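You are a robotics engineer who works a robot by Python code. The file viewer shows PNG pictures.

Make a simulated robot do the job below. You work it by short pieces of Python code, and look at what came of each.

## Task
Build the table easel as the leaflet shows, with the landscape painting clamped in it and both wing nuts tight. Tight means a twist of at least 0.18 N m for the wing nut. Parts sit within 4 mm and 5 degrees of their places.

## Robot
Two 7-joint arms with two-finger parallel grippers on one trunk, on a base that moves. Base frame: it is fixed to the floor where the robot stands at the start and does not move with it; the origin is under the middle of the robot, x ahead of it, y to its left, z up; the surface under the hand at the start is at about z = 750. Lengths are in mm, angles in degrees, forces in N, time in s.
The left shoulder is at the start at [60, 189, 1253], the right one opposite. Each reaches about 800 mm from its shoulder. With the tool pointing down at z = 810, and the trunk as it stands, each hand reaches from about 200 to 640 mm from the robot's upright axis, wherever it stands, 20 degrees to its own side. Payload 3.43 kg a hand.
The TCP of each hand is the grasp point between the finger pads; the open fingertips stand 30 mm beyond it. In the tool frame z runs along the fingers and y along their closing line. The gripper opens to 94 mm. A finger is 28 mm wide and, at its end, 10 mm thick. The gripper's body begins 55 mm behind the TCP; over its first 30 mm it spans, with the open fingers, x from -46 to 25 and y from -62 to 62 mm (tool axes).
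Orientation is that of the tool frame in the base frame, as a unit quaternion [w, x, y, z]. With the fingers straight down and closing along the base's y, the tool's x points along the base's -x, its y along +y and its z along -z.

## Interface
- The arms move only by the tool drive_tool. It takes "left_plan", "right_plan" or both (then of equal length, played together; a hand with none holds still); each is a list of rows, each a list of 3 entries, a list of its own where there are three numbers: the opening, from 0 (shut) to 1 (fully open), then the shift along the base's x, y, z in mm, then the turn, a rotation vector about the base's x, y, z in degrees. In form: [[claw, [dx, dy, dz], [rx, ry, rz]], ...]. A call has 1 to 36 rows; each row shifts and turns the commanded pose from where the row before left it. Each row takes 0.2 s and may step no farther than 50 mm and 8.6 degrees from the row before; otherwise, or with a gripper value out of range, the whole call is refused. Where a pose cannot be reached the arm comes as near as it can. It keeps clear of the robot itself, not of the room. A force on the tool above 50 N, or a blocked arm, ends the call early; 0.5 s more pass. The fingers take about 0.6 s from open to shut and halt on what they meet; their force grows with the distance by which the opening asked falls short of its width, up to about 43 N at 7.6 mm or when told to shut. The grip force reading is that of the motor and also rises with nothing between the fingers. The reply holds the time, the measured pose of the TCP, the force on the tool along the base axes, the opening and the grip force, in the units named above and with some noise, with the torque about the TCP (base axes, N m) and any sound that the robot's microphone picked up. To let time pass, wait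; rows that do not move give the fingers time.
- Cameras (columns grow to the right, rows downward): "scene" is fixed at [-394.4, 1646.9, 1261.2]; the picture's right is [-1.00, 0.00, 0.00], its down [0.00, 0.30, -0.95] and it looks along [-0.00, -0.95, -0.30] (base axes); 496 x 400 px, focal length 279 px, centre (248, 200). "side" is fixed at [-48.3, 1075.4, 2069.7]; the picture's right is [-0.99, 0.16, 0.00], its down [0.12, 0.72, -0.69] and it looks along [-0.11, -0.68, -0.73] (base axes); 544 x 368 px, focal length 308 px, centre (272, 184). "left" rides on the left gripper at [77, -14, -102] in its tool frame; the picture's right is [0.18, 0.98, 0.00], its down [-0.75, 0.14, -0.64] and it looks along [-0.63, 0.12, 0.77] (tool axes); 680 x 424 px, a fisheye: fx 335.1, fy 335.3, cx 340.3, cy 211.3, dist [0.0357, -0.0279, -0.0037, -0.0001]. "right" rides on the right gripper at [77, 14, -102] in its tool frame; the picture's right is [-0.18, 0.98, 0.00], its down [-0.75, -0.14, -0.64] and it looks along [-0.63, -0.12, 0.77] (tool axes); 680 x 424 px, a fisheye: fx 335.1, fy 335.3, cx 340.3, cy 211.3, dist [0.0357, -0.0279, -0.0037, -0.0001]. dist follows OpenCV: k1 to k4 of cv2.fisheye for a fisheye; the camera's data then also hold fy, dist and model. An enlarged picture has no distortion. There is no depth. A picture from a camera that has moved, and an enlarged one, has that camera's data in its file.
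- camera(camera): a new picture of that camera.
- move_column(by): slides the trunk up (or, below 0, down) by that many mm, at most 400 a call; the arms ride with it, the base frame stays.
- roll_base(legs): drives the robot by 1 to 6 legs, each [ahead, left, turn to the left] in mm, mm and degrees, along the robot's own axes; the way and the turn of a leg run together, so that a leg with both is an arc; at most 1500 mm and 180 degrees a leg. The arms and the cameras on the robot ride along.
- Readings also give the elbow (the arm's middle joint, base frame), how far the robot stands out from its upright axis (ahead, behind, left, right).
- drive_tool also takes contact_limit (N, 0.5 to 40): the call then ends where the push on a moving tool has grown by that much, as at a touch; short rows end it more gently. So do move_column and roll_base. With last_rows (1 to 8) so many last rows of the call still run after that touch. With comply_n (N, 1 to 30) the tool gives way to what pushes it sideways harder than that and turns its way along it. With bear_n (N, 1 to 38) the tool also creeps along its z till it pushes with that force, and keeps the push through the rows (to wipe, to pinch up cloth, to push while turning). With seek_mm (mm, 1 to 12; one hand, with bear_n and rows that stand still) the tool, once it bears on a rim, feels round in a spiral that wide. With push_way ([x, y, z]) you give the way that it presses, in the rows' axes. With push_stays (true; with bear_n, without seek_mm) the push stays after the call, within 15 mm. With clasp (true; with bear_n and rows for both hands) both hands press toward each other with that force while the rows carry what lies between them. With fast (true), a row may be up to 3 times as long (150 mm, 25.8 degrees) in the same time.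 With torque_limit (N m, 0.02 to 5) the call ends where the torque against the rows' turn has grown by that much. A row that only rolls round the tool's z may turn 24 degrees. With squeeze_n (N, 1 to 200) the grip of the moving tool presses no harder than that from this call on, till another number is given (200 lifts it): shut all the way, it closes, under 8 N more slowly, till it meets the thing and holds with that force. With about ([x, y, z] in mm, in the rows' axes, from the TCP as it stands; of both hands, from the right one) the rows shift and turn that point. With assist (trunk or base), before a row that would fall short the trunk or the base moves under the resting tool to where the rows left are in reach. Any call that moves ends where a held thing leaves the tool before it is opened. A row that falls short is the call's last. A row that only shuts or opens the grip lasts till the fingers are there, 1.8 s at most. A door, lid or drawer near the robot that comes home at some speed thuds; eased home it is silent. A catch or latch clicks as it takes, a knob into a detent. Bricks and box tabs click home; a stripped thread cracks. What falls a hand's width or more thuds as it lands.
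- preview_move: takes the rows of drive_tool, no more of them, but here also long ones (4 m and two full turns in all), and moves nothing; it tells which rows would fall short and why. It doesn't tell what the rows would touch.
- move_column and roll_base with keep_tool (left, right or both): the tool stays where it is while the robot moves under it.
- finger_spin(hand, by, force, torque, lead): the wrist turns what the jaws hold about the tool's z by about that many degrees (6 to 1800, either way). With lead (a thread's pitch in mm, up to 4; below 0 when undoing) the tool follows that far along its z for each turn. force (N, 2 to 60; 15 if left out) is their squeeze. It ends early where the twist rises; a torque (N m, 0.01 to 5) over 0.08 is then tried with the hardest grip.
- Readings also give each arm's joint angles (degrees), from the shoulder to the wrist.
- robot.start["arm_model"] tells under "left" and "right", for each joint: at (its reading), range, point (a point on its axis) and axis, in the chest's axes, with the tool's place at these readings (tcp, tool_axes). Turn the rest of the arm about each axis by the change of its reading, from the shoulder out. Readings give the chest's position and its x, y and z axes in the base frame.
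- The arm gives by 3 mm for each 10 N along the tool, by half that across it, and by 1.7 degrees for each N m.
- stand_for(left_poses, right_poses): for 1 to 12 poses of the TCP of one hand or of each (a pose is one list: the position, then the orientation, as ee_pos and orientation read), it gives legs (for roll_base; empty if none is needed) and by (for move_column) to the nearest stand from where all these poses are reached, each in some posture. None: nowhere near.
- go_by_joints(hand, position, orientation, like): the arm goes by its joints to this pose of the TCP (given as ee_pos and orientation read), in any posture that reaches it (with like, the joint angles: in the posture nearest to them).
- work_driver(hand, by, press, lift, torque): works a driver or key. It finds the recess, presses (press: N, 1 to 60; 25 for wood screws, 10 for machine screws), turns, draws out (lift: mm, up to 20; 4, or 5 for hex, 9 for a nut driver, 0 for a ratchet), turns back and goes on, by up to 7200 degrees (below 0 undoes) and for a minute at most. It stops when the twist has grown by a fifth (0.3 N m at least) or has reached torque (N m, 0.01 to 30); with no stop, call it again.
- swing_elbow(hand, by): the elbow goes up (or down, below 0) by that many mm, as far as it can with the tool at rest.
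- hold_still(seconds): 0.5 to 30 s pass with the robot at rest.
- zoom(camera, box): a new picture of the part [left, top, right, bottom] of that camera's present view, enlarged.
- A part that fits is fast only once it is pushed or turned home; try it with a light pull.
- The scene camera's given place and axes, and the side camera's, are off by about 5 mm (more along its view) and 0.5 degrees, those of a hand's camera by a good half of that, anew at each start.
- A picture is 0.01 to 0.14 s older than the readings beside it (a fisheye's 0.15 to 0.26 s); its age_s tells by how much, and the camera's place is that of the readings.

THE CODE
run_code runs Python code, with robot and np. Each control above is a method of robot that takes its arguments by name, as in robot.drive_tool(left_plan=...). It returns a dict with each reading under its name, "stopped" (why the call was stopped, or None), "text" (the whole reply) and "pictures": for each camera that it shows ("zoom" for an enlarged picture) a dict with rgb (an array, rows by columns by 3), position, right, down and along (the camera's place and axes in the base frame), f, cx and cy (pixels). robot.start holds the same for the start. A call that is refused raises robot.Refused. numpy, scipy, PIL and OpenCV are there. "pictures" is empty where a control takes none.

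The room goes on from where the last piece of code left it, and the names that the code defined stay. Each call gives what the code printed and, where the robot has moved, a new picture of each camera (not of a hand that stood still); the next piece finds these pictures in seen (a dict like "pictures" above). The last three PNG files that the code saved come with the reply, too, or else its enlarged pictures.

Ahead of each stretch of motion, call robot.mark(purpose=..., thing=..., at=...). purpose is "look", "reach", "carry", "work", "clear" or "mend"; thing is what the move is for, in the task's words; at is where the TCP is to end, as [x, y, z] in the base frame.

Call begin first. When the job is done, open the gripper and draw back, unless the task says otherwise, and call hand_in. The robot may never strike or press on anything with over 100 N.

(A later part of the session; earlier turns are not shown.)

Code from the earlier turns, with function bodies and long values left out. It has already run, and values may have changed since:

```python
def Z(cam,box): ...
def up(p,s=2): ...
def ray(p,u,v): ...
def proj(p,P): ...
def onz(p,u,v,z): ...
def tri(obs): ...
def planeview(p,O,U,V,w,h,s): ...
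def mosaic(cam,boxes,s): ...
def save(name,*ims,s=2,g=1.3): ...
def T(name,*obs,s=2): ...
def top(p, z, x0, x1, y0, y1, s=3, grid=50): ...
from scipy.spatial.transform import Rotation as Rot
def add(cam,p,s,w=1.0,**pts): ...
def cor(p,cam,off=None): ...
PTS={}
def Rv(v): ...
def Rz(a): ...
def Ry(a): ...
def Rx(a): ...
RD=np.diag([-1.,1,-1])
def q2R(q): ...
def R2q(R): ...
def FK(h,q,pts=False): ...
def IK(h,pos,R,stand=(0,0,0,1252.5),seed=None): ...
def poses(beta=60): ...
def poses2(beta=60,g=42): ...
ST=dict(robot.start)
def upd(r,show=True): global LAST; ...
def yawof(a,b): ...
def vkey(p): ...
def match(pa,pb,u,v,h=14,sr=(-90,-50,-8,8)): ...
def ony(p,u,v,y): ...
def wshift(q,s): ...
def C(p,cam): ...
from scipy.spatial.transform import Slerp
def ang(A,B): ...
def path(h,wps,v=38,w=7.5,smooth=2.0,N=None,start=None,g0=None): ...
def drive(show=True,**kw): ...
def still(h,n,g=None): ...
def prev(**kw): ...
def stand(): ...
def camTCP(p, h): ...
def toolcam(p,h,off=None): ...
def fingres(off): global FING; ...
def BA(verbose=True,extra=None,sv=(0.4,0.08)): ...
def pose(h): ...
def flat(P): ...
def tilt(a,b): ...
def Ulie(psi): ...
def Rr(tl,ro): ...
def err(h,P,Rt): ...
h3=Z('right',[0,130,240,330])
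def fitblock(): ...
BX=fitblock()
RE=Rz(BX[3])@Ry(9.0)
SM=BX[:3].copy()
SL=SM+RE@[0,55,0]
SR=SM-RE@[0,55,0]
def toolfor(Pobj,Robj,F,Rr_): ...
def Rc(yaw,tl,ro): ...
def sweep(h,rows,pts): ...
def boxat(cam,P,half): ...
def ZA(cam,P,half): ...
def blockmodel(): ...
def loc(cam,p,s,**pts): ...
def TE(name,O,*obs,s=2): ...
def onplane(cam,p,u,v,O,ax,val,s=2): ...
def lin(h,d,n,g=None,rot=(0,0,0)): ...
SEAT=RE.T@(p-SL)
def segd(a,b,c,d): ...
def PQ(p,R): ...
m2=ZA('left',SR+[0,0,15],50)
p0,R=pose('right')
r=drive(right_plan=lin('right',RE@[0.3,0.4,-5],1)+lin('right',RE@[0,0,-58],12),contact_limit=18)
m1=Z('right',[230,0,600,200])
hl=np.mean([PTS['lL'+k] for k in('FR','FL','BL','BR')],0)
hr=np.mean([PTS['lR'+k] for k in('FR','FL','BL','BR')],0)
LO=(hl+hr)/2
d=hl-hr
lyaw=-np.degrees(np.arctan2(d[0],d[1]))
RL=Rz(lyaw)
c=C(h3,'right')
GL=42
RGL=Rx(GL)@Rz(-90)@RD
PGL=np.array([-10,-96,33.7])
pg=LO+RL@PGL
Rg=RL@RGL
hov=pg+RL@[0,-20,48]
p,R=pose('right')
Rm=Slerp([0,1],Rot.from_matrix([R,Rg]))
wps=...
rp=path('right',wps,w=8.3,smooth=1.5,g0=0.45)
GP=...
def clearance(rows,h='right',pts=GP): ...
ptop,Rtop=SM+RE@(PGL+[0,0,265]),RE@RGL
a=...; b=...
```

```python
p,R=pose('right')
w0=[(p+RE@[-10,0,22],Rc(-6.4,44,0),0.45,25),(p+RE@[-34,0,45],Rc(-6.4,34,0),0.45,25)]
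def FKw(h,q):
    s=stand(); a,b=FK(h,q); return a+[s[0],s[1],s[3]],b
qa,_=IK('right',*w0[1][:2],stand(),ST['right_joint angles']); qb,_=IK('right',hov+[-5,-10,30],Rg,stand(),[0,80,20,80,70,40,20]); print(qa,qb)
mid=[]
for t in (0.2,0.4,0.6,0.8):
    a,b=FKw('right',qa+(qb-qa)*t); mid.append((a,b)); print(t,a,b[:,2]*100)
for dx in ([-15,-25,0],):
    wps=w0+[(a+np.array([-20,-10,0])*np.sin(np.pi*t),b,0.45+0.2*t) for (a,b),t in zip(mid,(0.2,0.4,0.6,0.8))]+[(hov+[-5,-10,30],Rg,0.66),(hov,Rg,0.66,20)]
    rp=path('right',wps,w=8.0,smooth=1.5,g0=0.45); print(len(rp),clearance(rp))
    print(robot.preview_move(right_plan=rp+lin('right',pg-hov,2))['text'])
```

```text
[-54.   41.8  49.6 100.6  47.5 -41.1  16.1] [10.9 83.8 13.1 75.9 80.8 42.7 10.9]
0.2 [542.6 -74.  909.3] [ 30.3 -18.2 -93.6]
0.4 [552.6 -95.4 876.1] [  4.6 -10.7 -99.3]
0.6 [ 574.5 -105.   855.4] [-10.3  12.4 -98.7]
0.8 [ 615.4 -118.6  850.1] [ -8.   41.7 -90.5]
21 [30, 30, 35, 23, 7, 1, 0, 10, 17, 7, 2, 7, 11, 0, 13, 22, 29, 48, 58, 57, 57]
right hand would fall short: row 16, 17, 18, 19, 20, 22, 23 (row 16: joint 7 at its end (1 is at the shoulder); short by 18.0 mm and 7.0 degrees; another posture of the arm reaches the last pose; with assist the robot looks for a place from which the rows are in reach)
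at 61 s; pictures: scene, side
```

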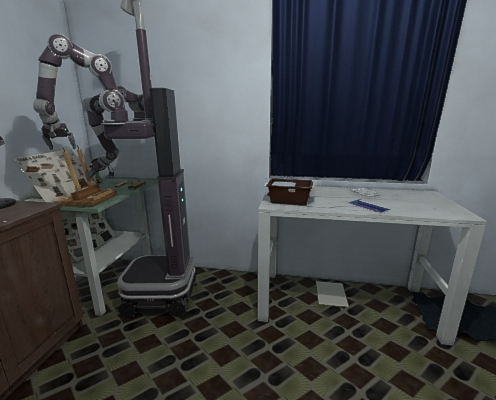

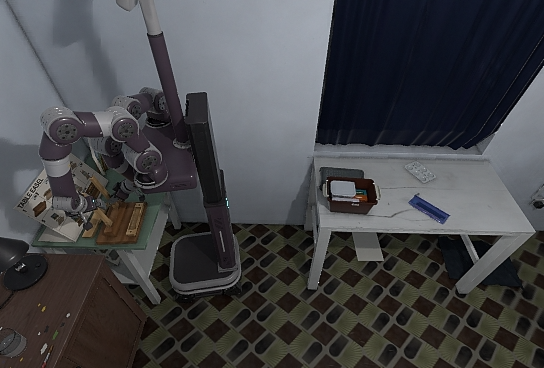

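```python
w0=[(p+RE@[-12,0,20],Rc(-6.4,44,0),0.45,25),(p+RE@[-42,-3,42],Rc(-6.4,33,0),0.45,25)]
for back in (-6,-12):
    wps=w0+[([515,-115,935],Rc(0,18,-25),0.5),([560,-185,915],Rc(0,back,-60),0.6),([630,-175,885],Rz(-5)@Ry(-back)@Rx(20)@Rz(-80)@RD,0.66),(hov+[-5,-10,25],Rg,0.66),(hov,Rg,0.66,20)]
    rp=path('right',wps,w=8.3,smooth=1.5,g0=0.45); print(len(rp),clearance(rp))
    t=robot.preview_move(right_plan=rp+lin('right',pg-hov,2))['text']; print(back,t)
    if t.startswith('every'): break
```

```text
21 [30, 31, 37, 29, 23, 29, 41, 50, 44, 51, 58, 40, 36, 45, 56, 67, 63, 59, 58, 57, 57]
-6 right hand would fall short: row 14, 15, 16 (row 14: joint 7 at its end (1 is at the shoulder); short by 20.0 mm and 8.0 degrees; another posture of the arm reaches the last pose; with assist the robot looks for a place from which the rows are in reach)
21 [30, 31, 36, 28, 22, 31, 42, 49, 41, 50, 52, 36, 35, 49, 58, 72, 64, 59, 58, 57, 57]
-12 every row is in reach
at 61 s; pictures: scene, side
```

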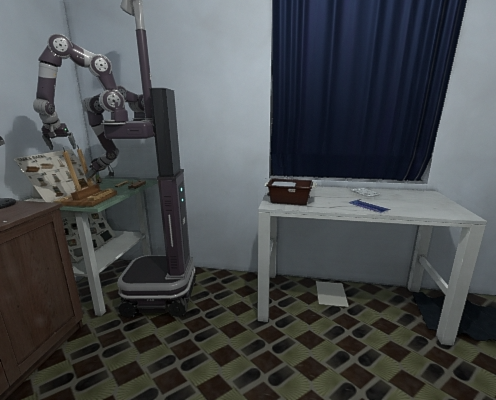

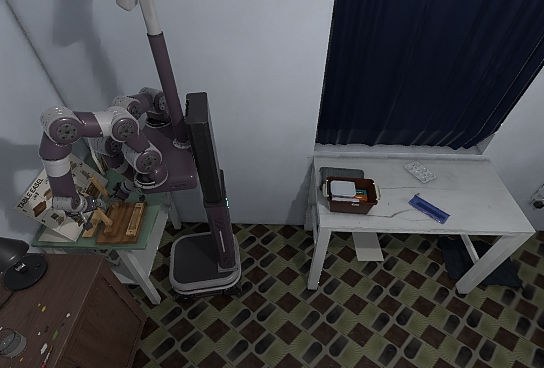

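```python
back=-14
wps=w0+[([515,-115,935],Rc(0,18,-25),0.5),([560,-185,915],Rc(0,back,-60),0.6),([630,-175,885],Rz(-5)@Ry(-back)@Rx(20)@Rz(-80)@RD,0.66),(hov+[-5,-10,25],Rg,0.66),(hov,Rg,0.66,20)]
robot.mark(purpose='clear',thing='upright',at=[float(a) for a in p])
r=drive(show=False,right_plan=still('right',1,0.45))
rp=path('right',wps,w=8.3,smooth=1.5); t=robot.preview_move(right_plan=rp+lin('right',pg-hov,2))['text']; print(t,clearance(rp))
if t.startswith('every'):
    robot.mark(purpose='reach',thing='ledge',at=[float(a) for a in pg])
    r=drive(right_plan=rp); err('right',hov,Rg)
    h1=Z('right',[170,0,510,270]); save('a.png',h1); m3=ZA('left',SM+RE@[0,0,235],60); save('b.png',m3)
```

```text
every row is in reach [30, 31, 37, 29, 23, 29, 39, 50, 42, 44, 57, 40, 34, 39, 54, 64, 73, 63, 59, 58, 57, 57]
time: 67.2
left_ee_pos: [537.0, 208.9, 1111.5]
left_orientation: [0.218, 0.591, 0.758, -0.171]
left_contact_force: [-0.1, 0.1, 0.3]
left_torque: [-0.01, -0.01, -0.02]
left_opening: 93.8
left_grasp_force: 0.0
left_joint angles: [33.5, 11.0, 41.9, 111.9, 51.9, 39.7, -157.0]
right_ee_pos: [675.0, -145.6, 832.4]
right_orientation: [-0.227, 0.717, 0.6, 0.274]
right_contact_force: [-0.1, 0.0, 0.0]
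right_torque: [0.01, 0.0, -0.02]
right_opening: 61.9
right_grasp_force: 0.1
right_joint angles: [9.2, 96.4, -2.7, 79.5, 83.7, 42.1, 9.8]
right joints allow a turn about the tool's z of: [160.0, -210.0]
robot x, y, heading: [211.4, -29.7, -0.1]
chest position: [213.7, -30.6, 1312.8]
err [ 0.4  1.9 -1.6] [0.14, 0.04, 0.36]
at 67 s; pictures: scene, right, side, a.png, b.png
```

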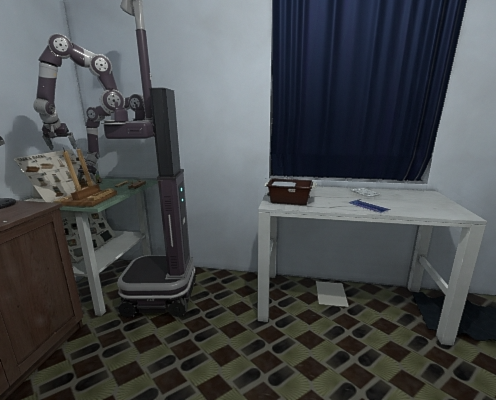

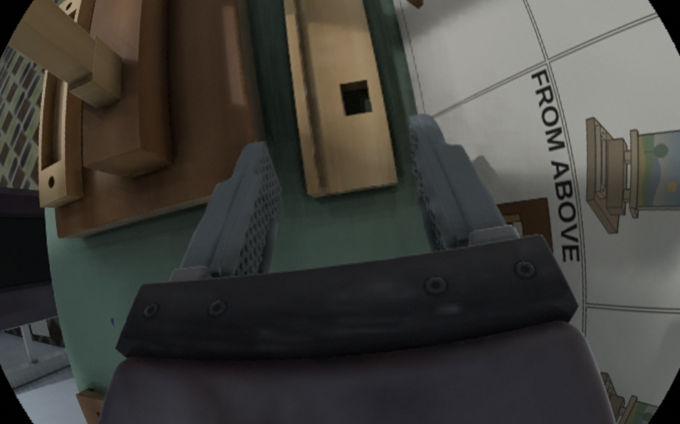

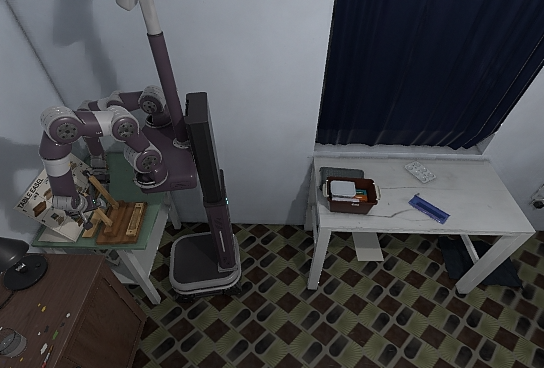

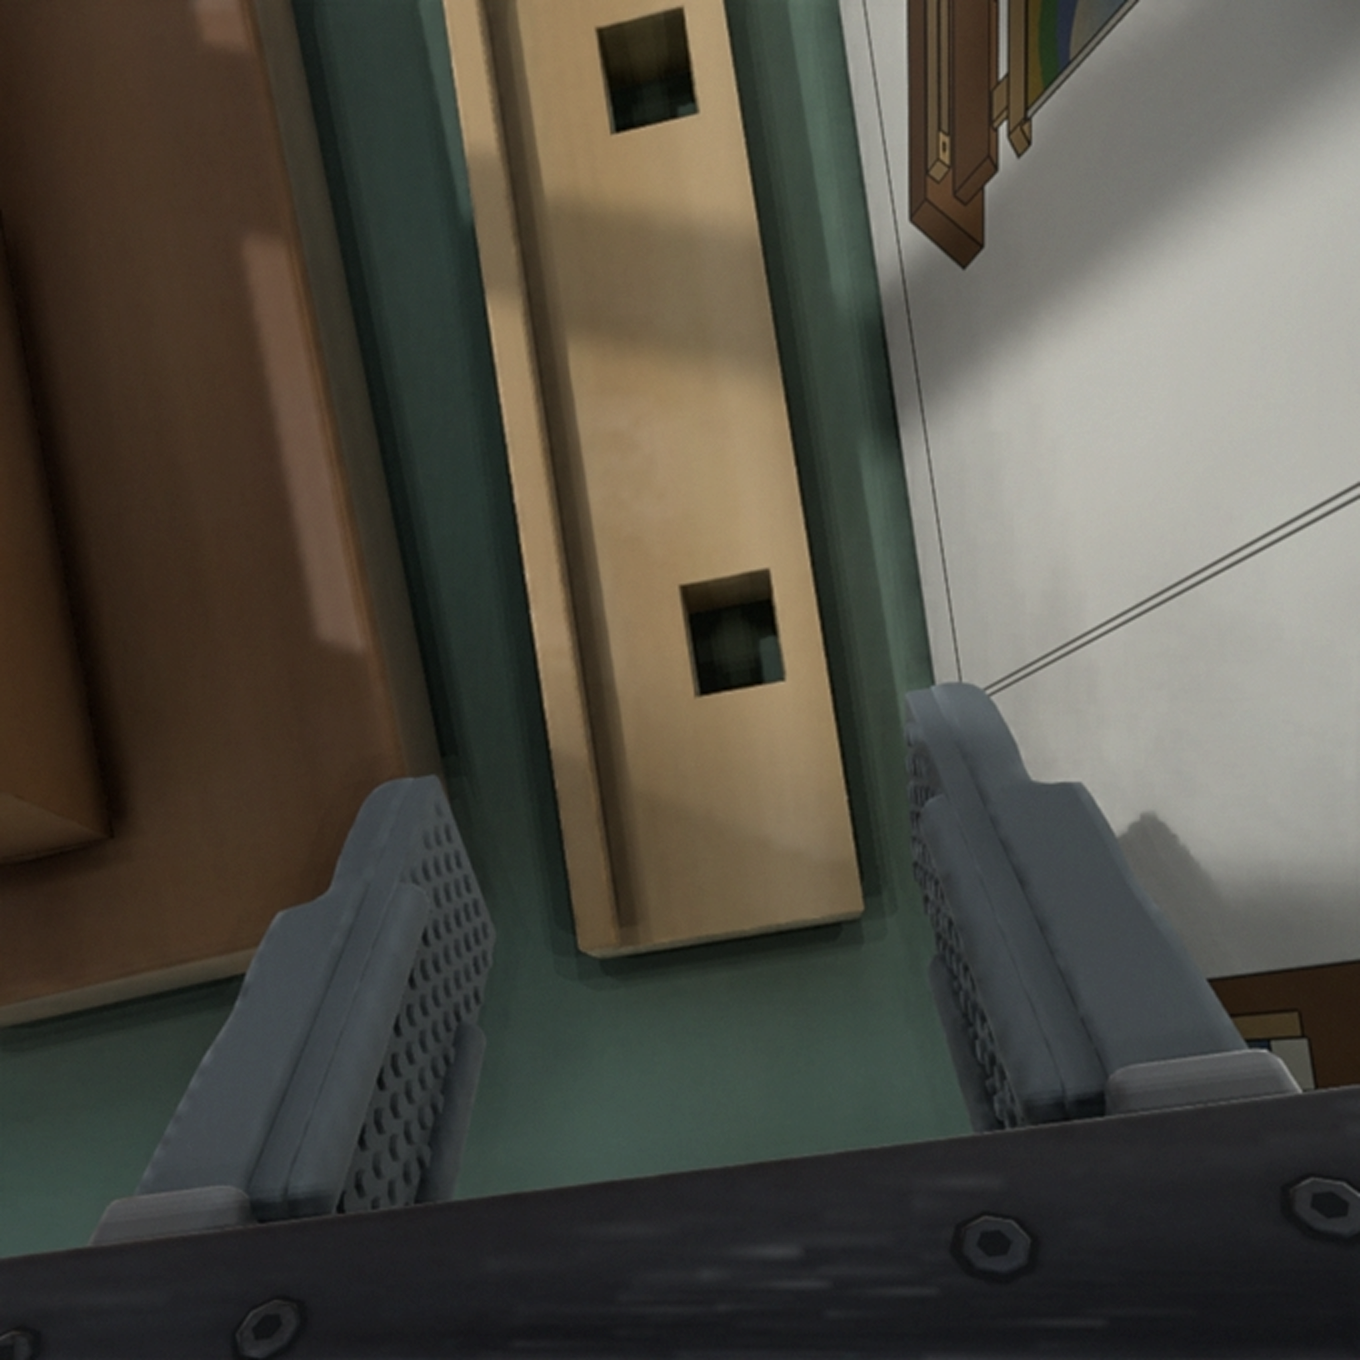

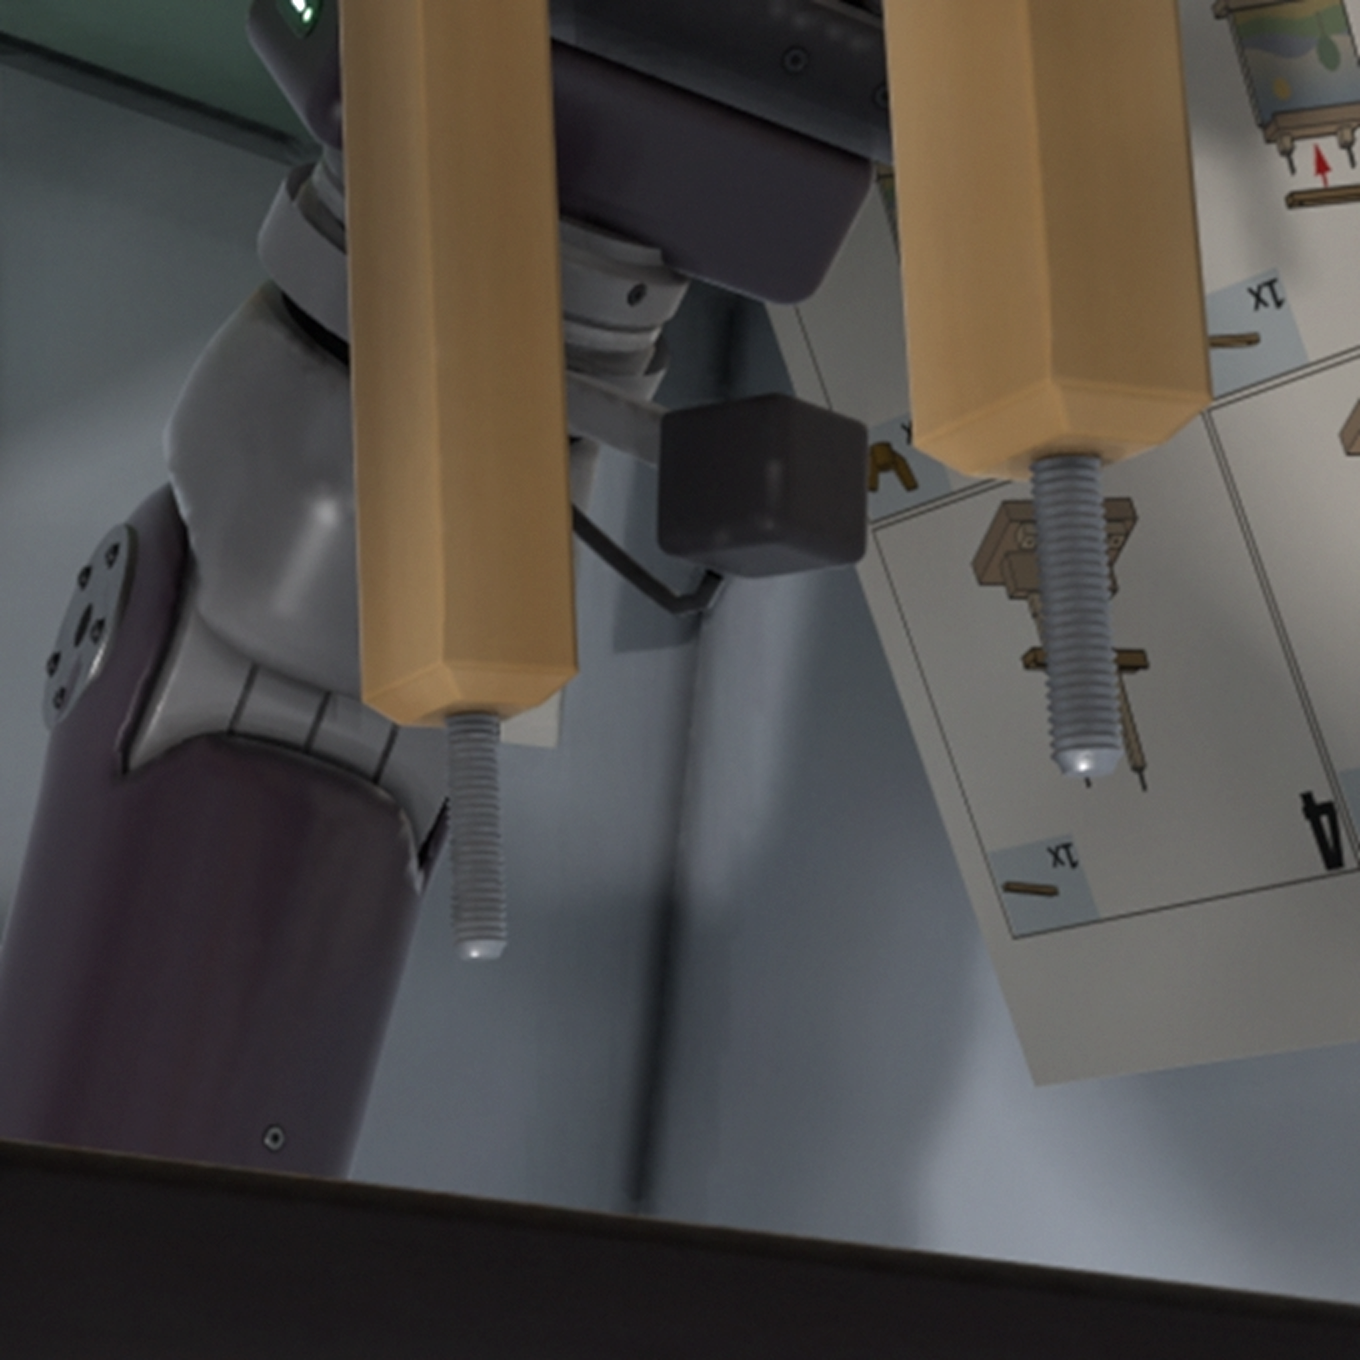

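```python
print('stud L',onplane('left',m3,1086,770,SM,1,55),'R',onplane('left',m3,480,955,SM,1,-55),'base',onplane('left',m3,1067,462,SM,1,55),onplane('left',m3,472,716,SM,1,-55))
c=cor(h1,'right')
HL=np.array([onz(c,u/2,v/2,764) for u,v in[(597,28),(683,7),(698,112),(611,134)]]); HR=np.array([onz(c,u/2,v/2,764) for u,v in[(680,585),(770,568),(786,680),(695,697)]])
d=HL.mean(0)-HR.mean(0); LO2=(HL.mean(0)+HR.mean(0))/2; LO2[2]=750; ly2=-np.degrees(np.arctan2(d[0],d[1])); print(LO2,ly2,np.linalg.norm(d),np.linalg.norm(HR[0]-HR[1]),np.linalg.norm(HR[1]-HR[2]))
RL=Rz(ly2); pg=LO2+RL@PGL; Rg=RL@RGL; print(pg)
rp=path('right',[(pg+RL@[0,-6,24],Rg,0.65),(pg,Rg,0.65,12)],v=22,smooth=1.5)+still('right',2,0.0)
r=drive(right_plan=rp); err('right',pg,Rg)
h1=Z('right',[130,0,510,230]); save('a.png',h1)
```

```text
stud L [  4.8  55.  252.6] R [  5.  -55.  252.7] base [  4.7  55.  227.1] [  4.5 -55.  227.1]
[704.7 -30.2 750. ] -9.83166102816397 110.16378582172659 16.97886651908634 21.275394838260542
[ 678.4 -123.1  783.7]
time: 69.3
left_ee_pos: [536.9, 209.3, 1111.4]
left_orientation: [0.218, 0.591, 0.758, -0.171]
left_contact_force: [0.3, -0.4, -0.5]
left_mean force: [0.25, -0.34, 0.46]
left_torque: [-0.01, 0.0, 0.02]
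left_opening: 93.8
left_grasp_force: 0.0
left_joint angles: [33.5, 11.0, 41.9, 111.9, 51.9, 39.7, -157.0]
right_ee_pos: [677.7, -121.5, 782.6]
right_orientation: [-0.23, 0.715, 0.602, 0.272]
right_contact_force: [-0.5, 1.0, 3.7]
right_mean force: [0.28, 0.61, 2.78]
right_torque: [-0.03, 0.1, 0.0]
right_opening: 51.6
right_grasp_force: 42.7
right_joint angles: [5.7, 107.6, -4.5, 66.0, 82.0, 42.2, 16.3]
right joints allow a turn about the tool's z of: [150.0, -190.0]
robot x, y, heading: [211.4, -29.7, -0.1]
chest position: [213.4, -30.2, 1312.9]
err [-0.1 -1.2  1.8] [0.12, -0.22, -0.01]
at 69 s; pictures: scene, right, side, a.png
```

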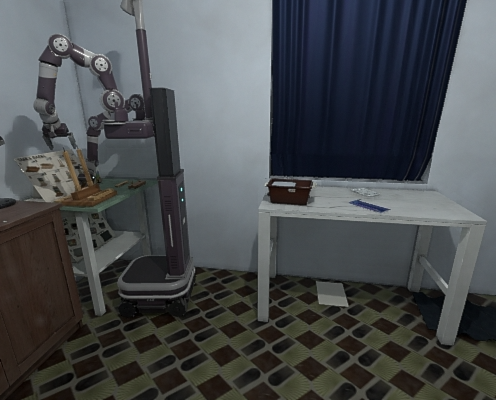

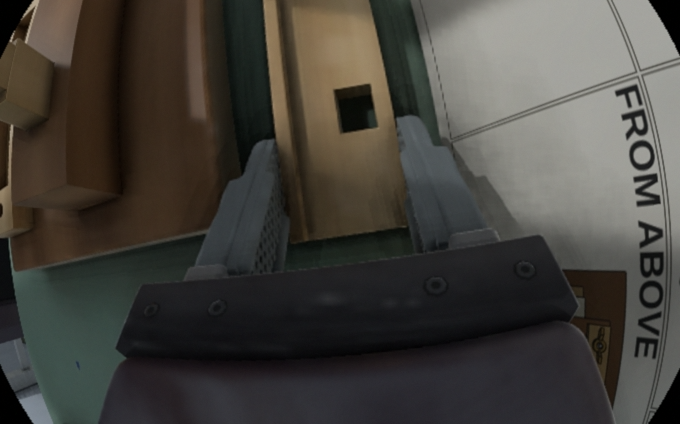

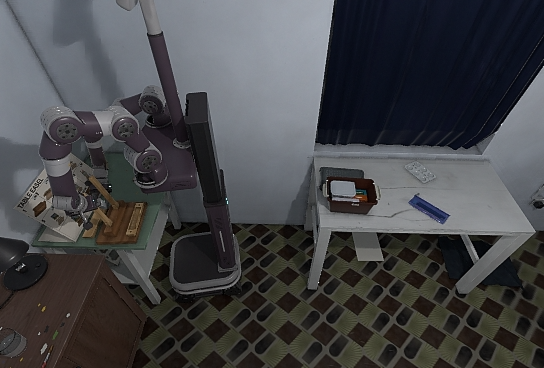

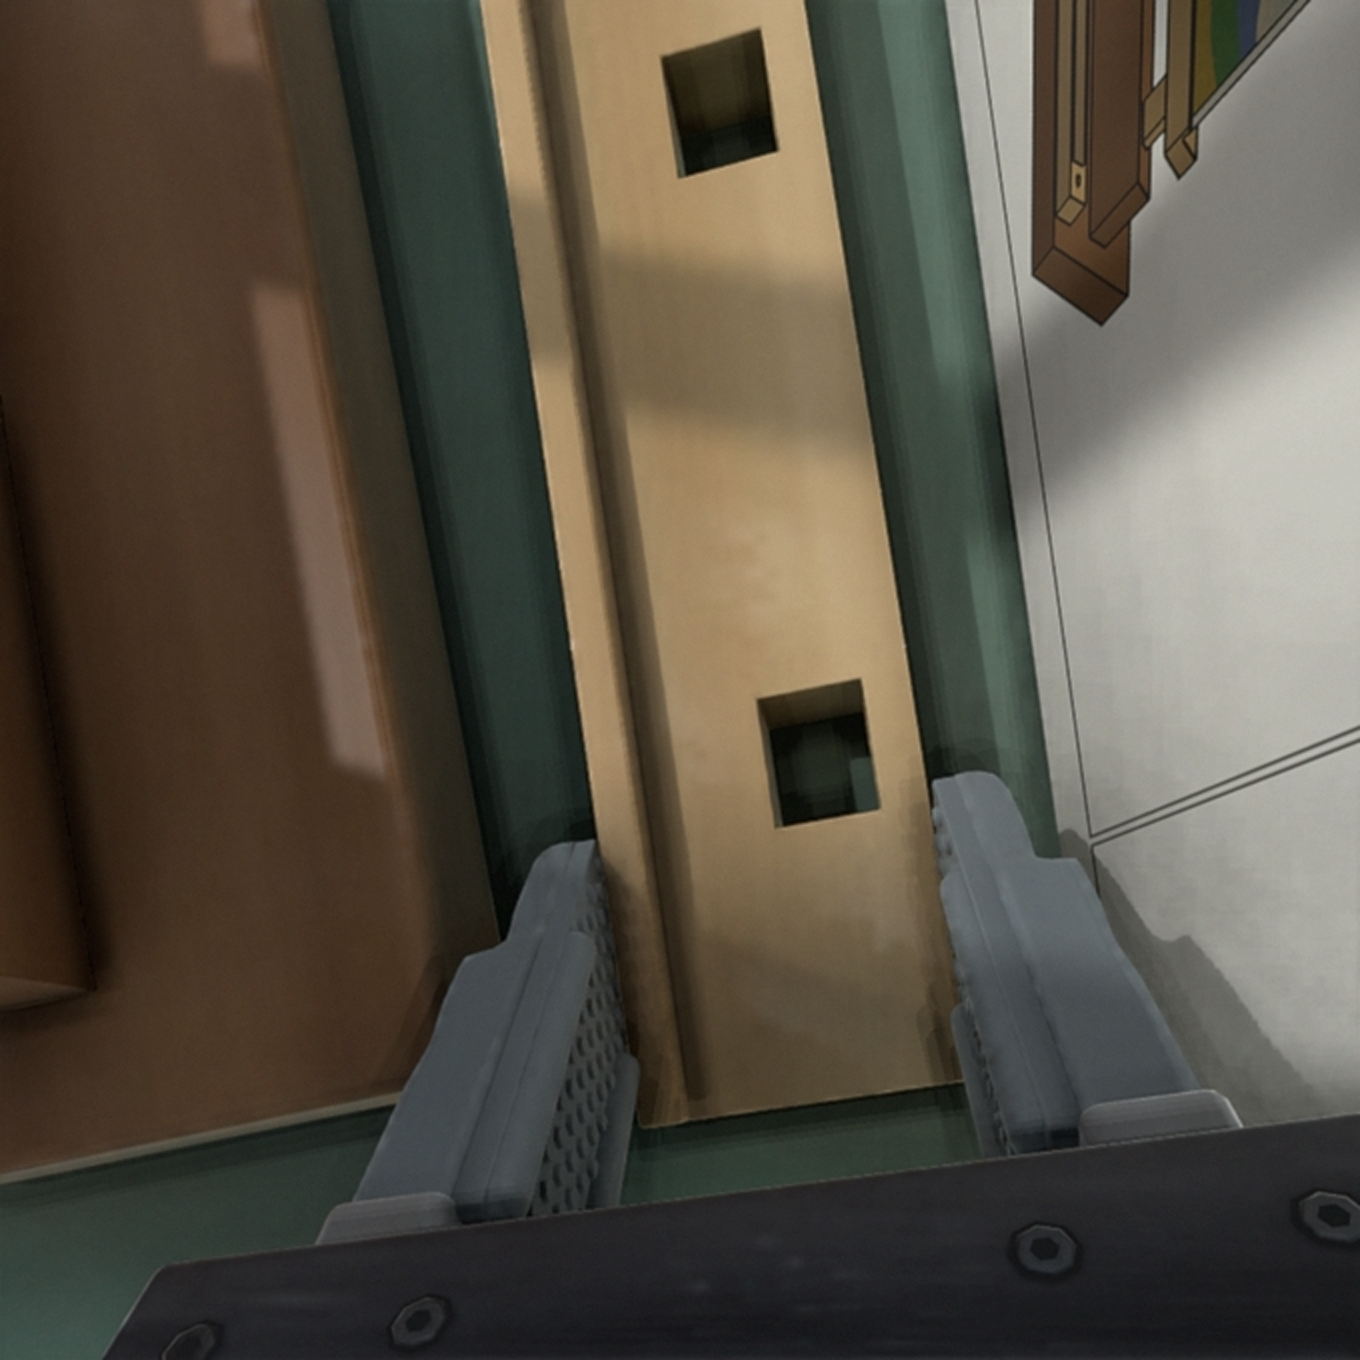

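```python
c=cor(h1,'right'); p,R=pose('right')
HL=np.array([onz(c,u/2,v/2,764) for u,v in[(661,57),(760,27),(779,150),(678,179)]]); HR=np.array([onz(c,u/2,v/2,764) for u,v in[(757,699),(862,678),(881,808),(776,828)]])
d=HL.mean(0)-HR.mean(0); LO3=(HL.mean(0)+HR.mean(0))/2; LO3[2]=750; ly3=-np.degrees(np.arctan2(d[0],d[1])); print(LO3,ly3,np.linalg.norm(d))
LF=R.T@(LO3-p); LR=R.T@Rz(ly3); print(LR.T@(-LF))
RU2=Rz(BX[3])@Ry(10.0); SM2=SM+RE@[0.4,0,0]
ph,Rh=toolfor(SM2+RU2@[0,0,261],RU2,LF,LR); print(ph)
Rm=Slerp([0,1],Rot.from_matrix([R,Rh]))
wps=[(p+[0,0,45],R,0,22),(p+[8,10,200],Rm(0.4).as_matrix()),(ph+RU2@[55,0,12],Rh),(ph+RU2@[10,0,14],Rh,0,25),(ph,Rh,0,14)]
rp=path('right',wps,v=36,smooth=2.0); print(len(rp))
LP=[LF+LR@[x,y,z] for x in(-36,16) for y in(-110,-55,55,110) for z in(0,20)]
print(clearance(rp),clearance(rp,pts=LP+[LF+LR@[x,y,0] for x in(-25,-15,-8) for y in(-55,55)]))
print(robot.preview_move(right_plan=rp+lin('right',RU2@[0,0,-238],8))['text'])
```

```text
[703.9 -31.1 750. ] -9.463998889745776 109.1956121080999
[-10.1 -93.7  31.9]
[ 606.4  -84.5 1114.8]
16
[56, 62, 58, 58, 65, 61, 56, 48, 36, 23, 14, 23, 29, 38, 37, 35] [80, 78, 74, 74, 79, 75, 70, 62, 51, 38, 26, 14, 18, 14, 8, 5]
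every row is in reach
at 69 s; pictures: scene, side
```

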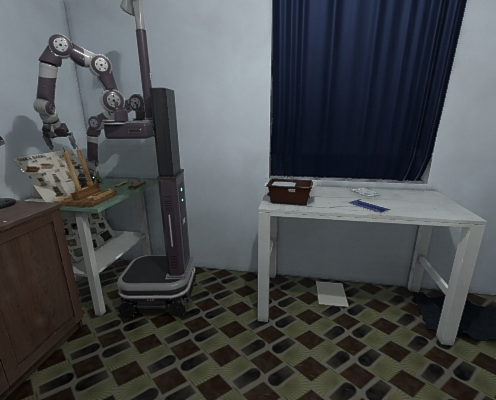

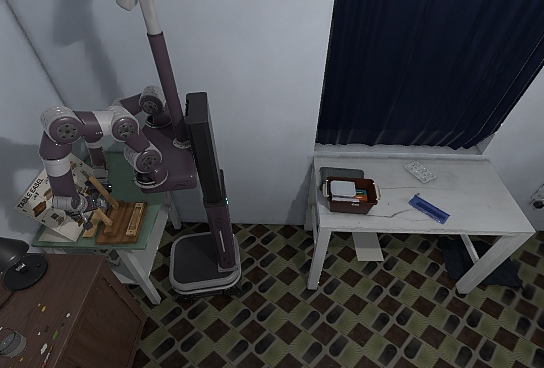

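```python
robot.mark(purpose='carry',thing='ledge',at=[float(a) for a in ph+RU2@[0,0,-233]])
rp=path('right',[wps[0],wps[1],(ph+RU2@[58,0,10],Rh)],v=36,smooth=2.0)
r=drive(right_plan=rp); err('right',ph+RU2@[58,0,10],Rh)
h1=Z('right',[130,0,510,230]); save('a.png',h1); m3=ZA('left',SM+RE@[20,0,260],85); save('b.png',m3)
```

```text
time: 72.3
left_ee_pos: [537.1, 209.1, 1111.4]
left_orientation: [0.218, 0.591, 0.758, -0.171]
left_contact_force: [-0.8, -0.2, -0.1]
left_torque: [0.0, -0.03, 0.03]
left_opening: 93.8
left_grasp_force: 0.0
left_joint angles: [33.5, 11.0, 41.8, 111.8, 51.9, 39.7, -157.0]
right_ee_pos: [664.8, -91.8, 1114.7]
right_orientation: [-0.295, 0.717, 0.596, 0.21]
right_contact_force: [0.8, 0.8, -1.0]
right_torque: [-0.07, 0.0, 0.01]
right_opening: 51.6
right_grasp_force: 43.5
right_joint angles: [1.4, 50.3, -4.5, 110.4, 61.9, 49.6, 46.6]
right joints allow a turn about the tool's z of: [120.0, -220.0]
robot x, y, heading: [211.4, -29.7, -0.1]
chest position: [213.6, -30.3, 1312.8]
err [ 0.3 -0.1  0.2] [0.22, 0.07, -0.17]
at 72 s; pictures: scene, right, side, a.png, b.png
```

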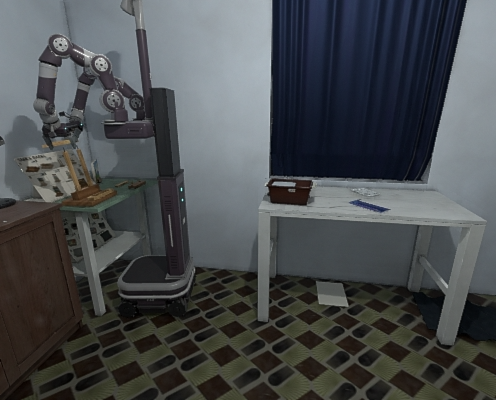

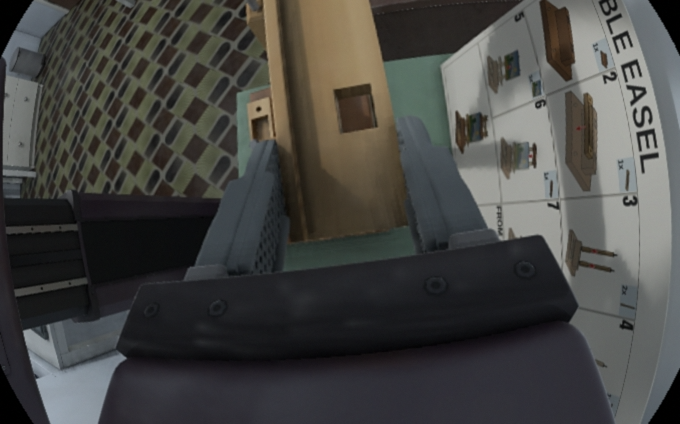

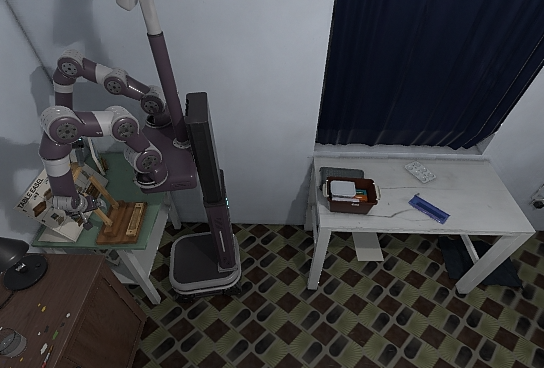

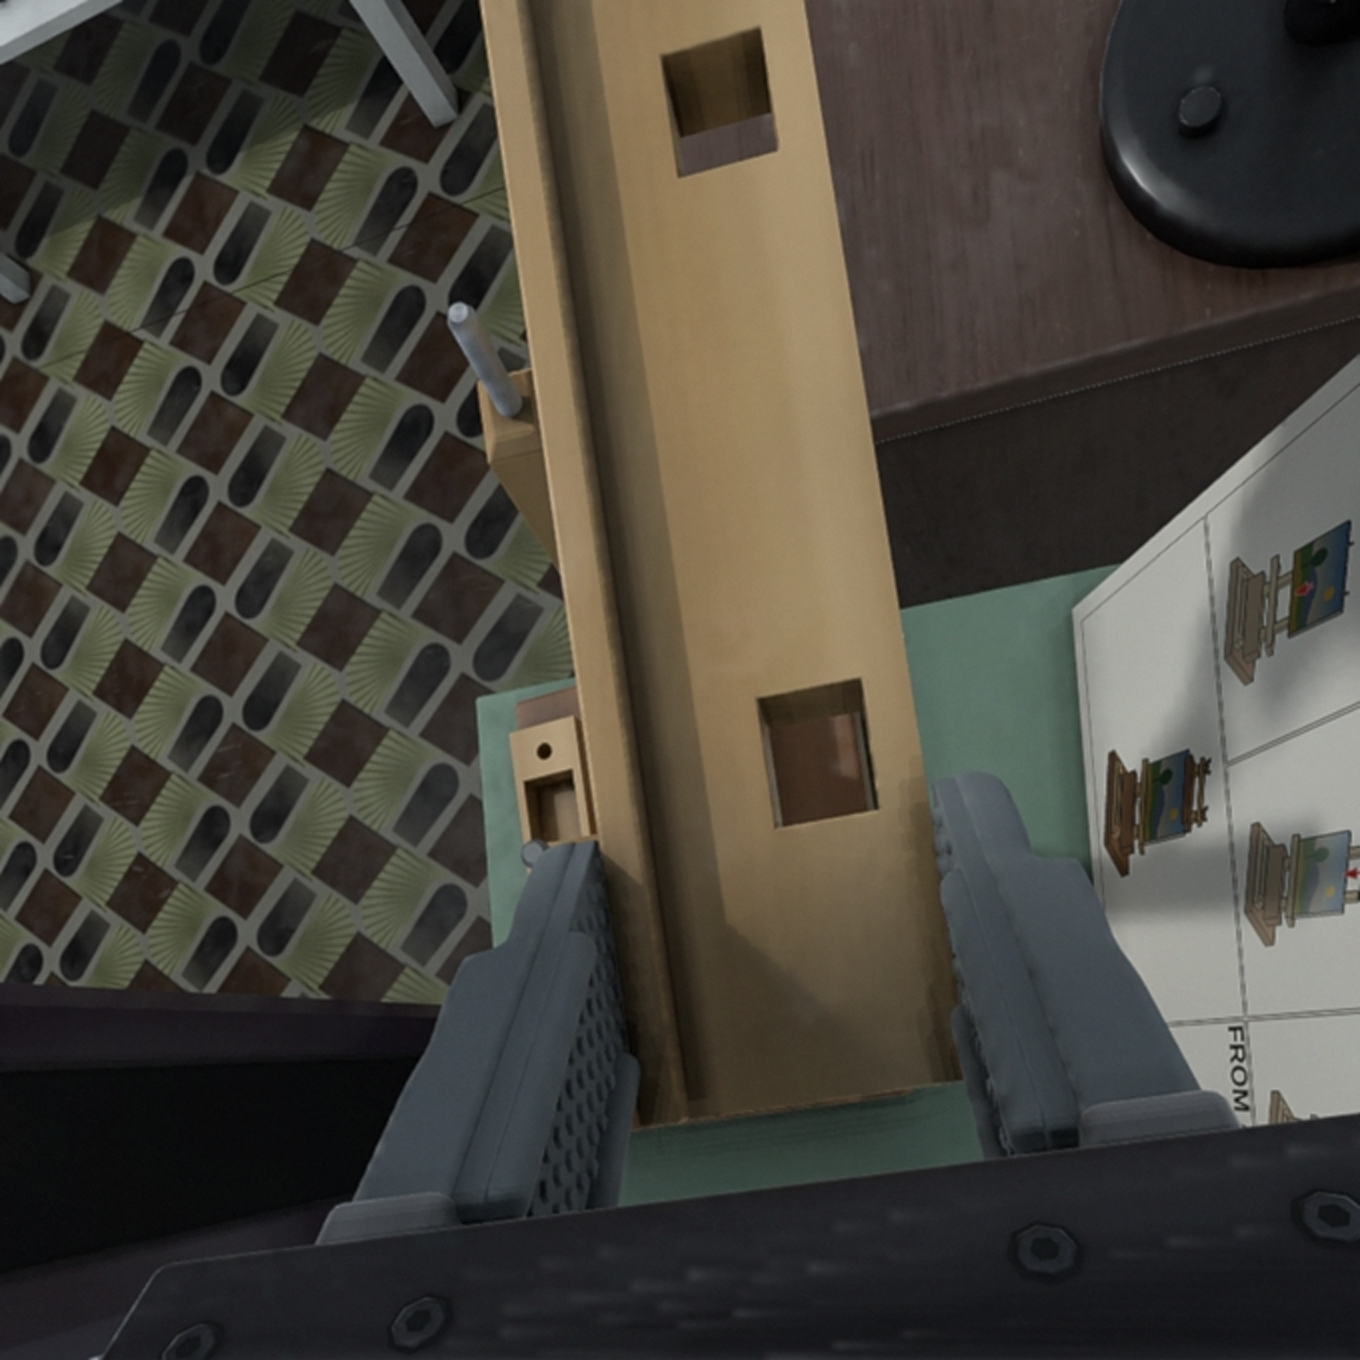

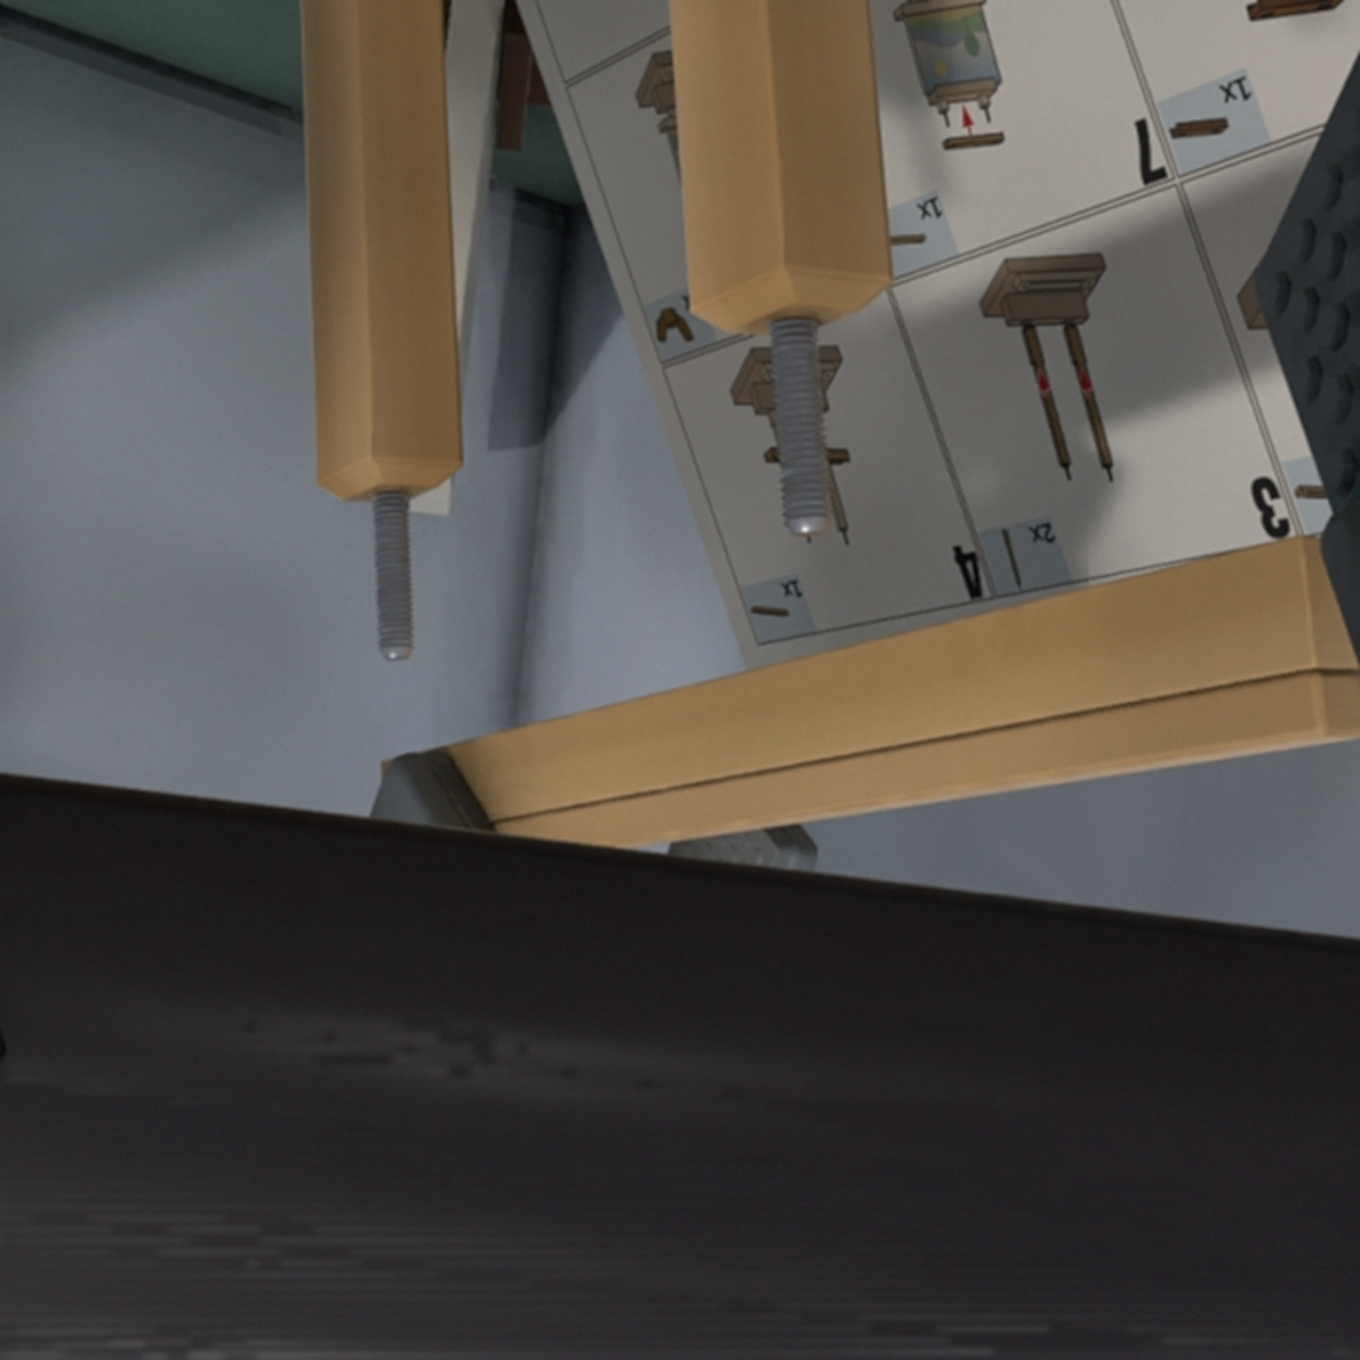

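```python
a=TE('studL',SM,('left',m3,806,530),('right',h1,460,314)); b=TE('studR',SM,('left',m3,396,656),('right',h1,534,852))
p,R=pose('right'); print('ledge',RE.T@(p+R@LF-SM))
# target from the right camera alone, at the tips' known height
tl=SM+RE@onplane('right',h1,460,314,SM,2,252.6); tr=SM+RE@onplane('right',h1,534,852,SM,2,252.6); print(RE.T@(tl-SM),RE.T@(tr-SM))
ph,Rh=toolfor((tl+tr)/2+RU2@[0,0,-16],RU2,LF,LR)
rp=path('right',[(ph+RU2@[6,0,33],Rh,0,25),(ph+RU2@[0,0,24],Rh,0,12),(ph,Rh,0,10)],smooth=1.2)
print(np.round(sweep('right',rp,[LF])-SM)@RU2)
r=drive(right_plan=rp,contact_limit=5); err('right',ph,Rh)
h1=Z('right',[130,0,510,230]); save('a.png',h1); m3=ZA('left',SM+RE@[0,0,235],85); save('b.png',m3)
```

```text
studL [  2.6  59.3 253.4] [0.5 0.5]
studR [  3.4 -52.5 253.2] [0.6 0.6]
ledge [ 62.7  -0.  269.3]
[  2.6  60.5 252.6] [  2.6 -52.5 252.6]
[[ 48.3   0.5 270.5]
 [ 25.8   2.  269.6]
 [  5.6   3.8 267. ]
 [ -1.1   3.9 258.7]
 [ -1.5   3.7 249.5]
 [ -2.    4.4 240.3]
 [ -1.3   4.4 236.4]]
time: 76.1
left_ee_pos: [537.1, 209.1, 1111.5]
left_orientation: [0.218, 0.591, 0.758, -0.171]
left_contact_force: [-0.3, 0.0, -0.2]
left_torque: [0.0, -0.01, 0.01]
left_opening: 93.8
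left_grasp_force: 0.1
left_joint angles: [33.5, 11.0, 41.8, 111.8, 51.9, 39.7, -157.0]
right_ee_pos: [602.5, -79.3, 1091.9]
right_orientation: [-0.298, 0.716, 0.596, 0.211]
right_contact_force: [1.1, 0.3, -1.2]
right_torque: [-0.11, -0.02, 0.02]
right_opening: 51.6
right_grasp_force: 43.2
right_joint angles: [-0.1, 45.8, 2.7, 121.2, 75.1, 44.5, 29.5]
right joints allow a turn about the tool's z of: [140.0, -200.0]
robot x, y, heading: [211.4, -29.7, -0.1]
chest position: [213.5, -30.4, 1312.8]
err [-2.2 -0.5 -0. ] [-0.11, 0.01, -0.13]
at 76 s; pictures: scene, right, side, a.png, b.png
```

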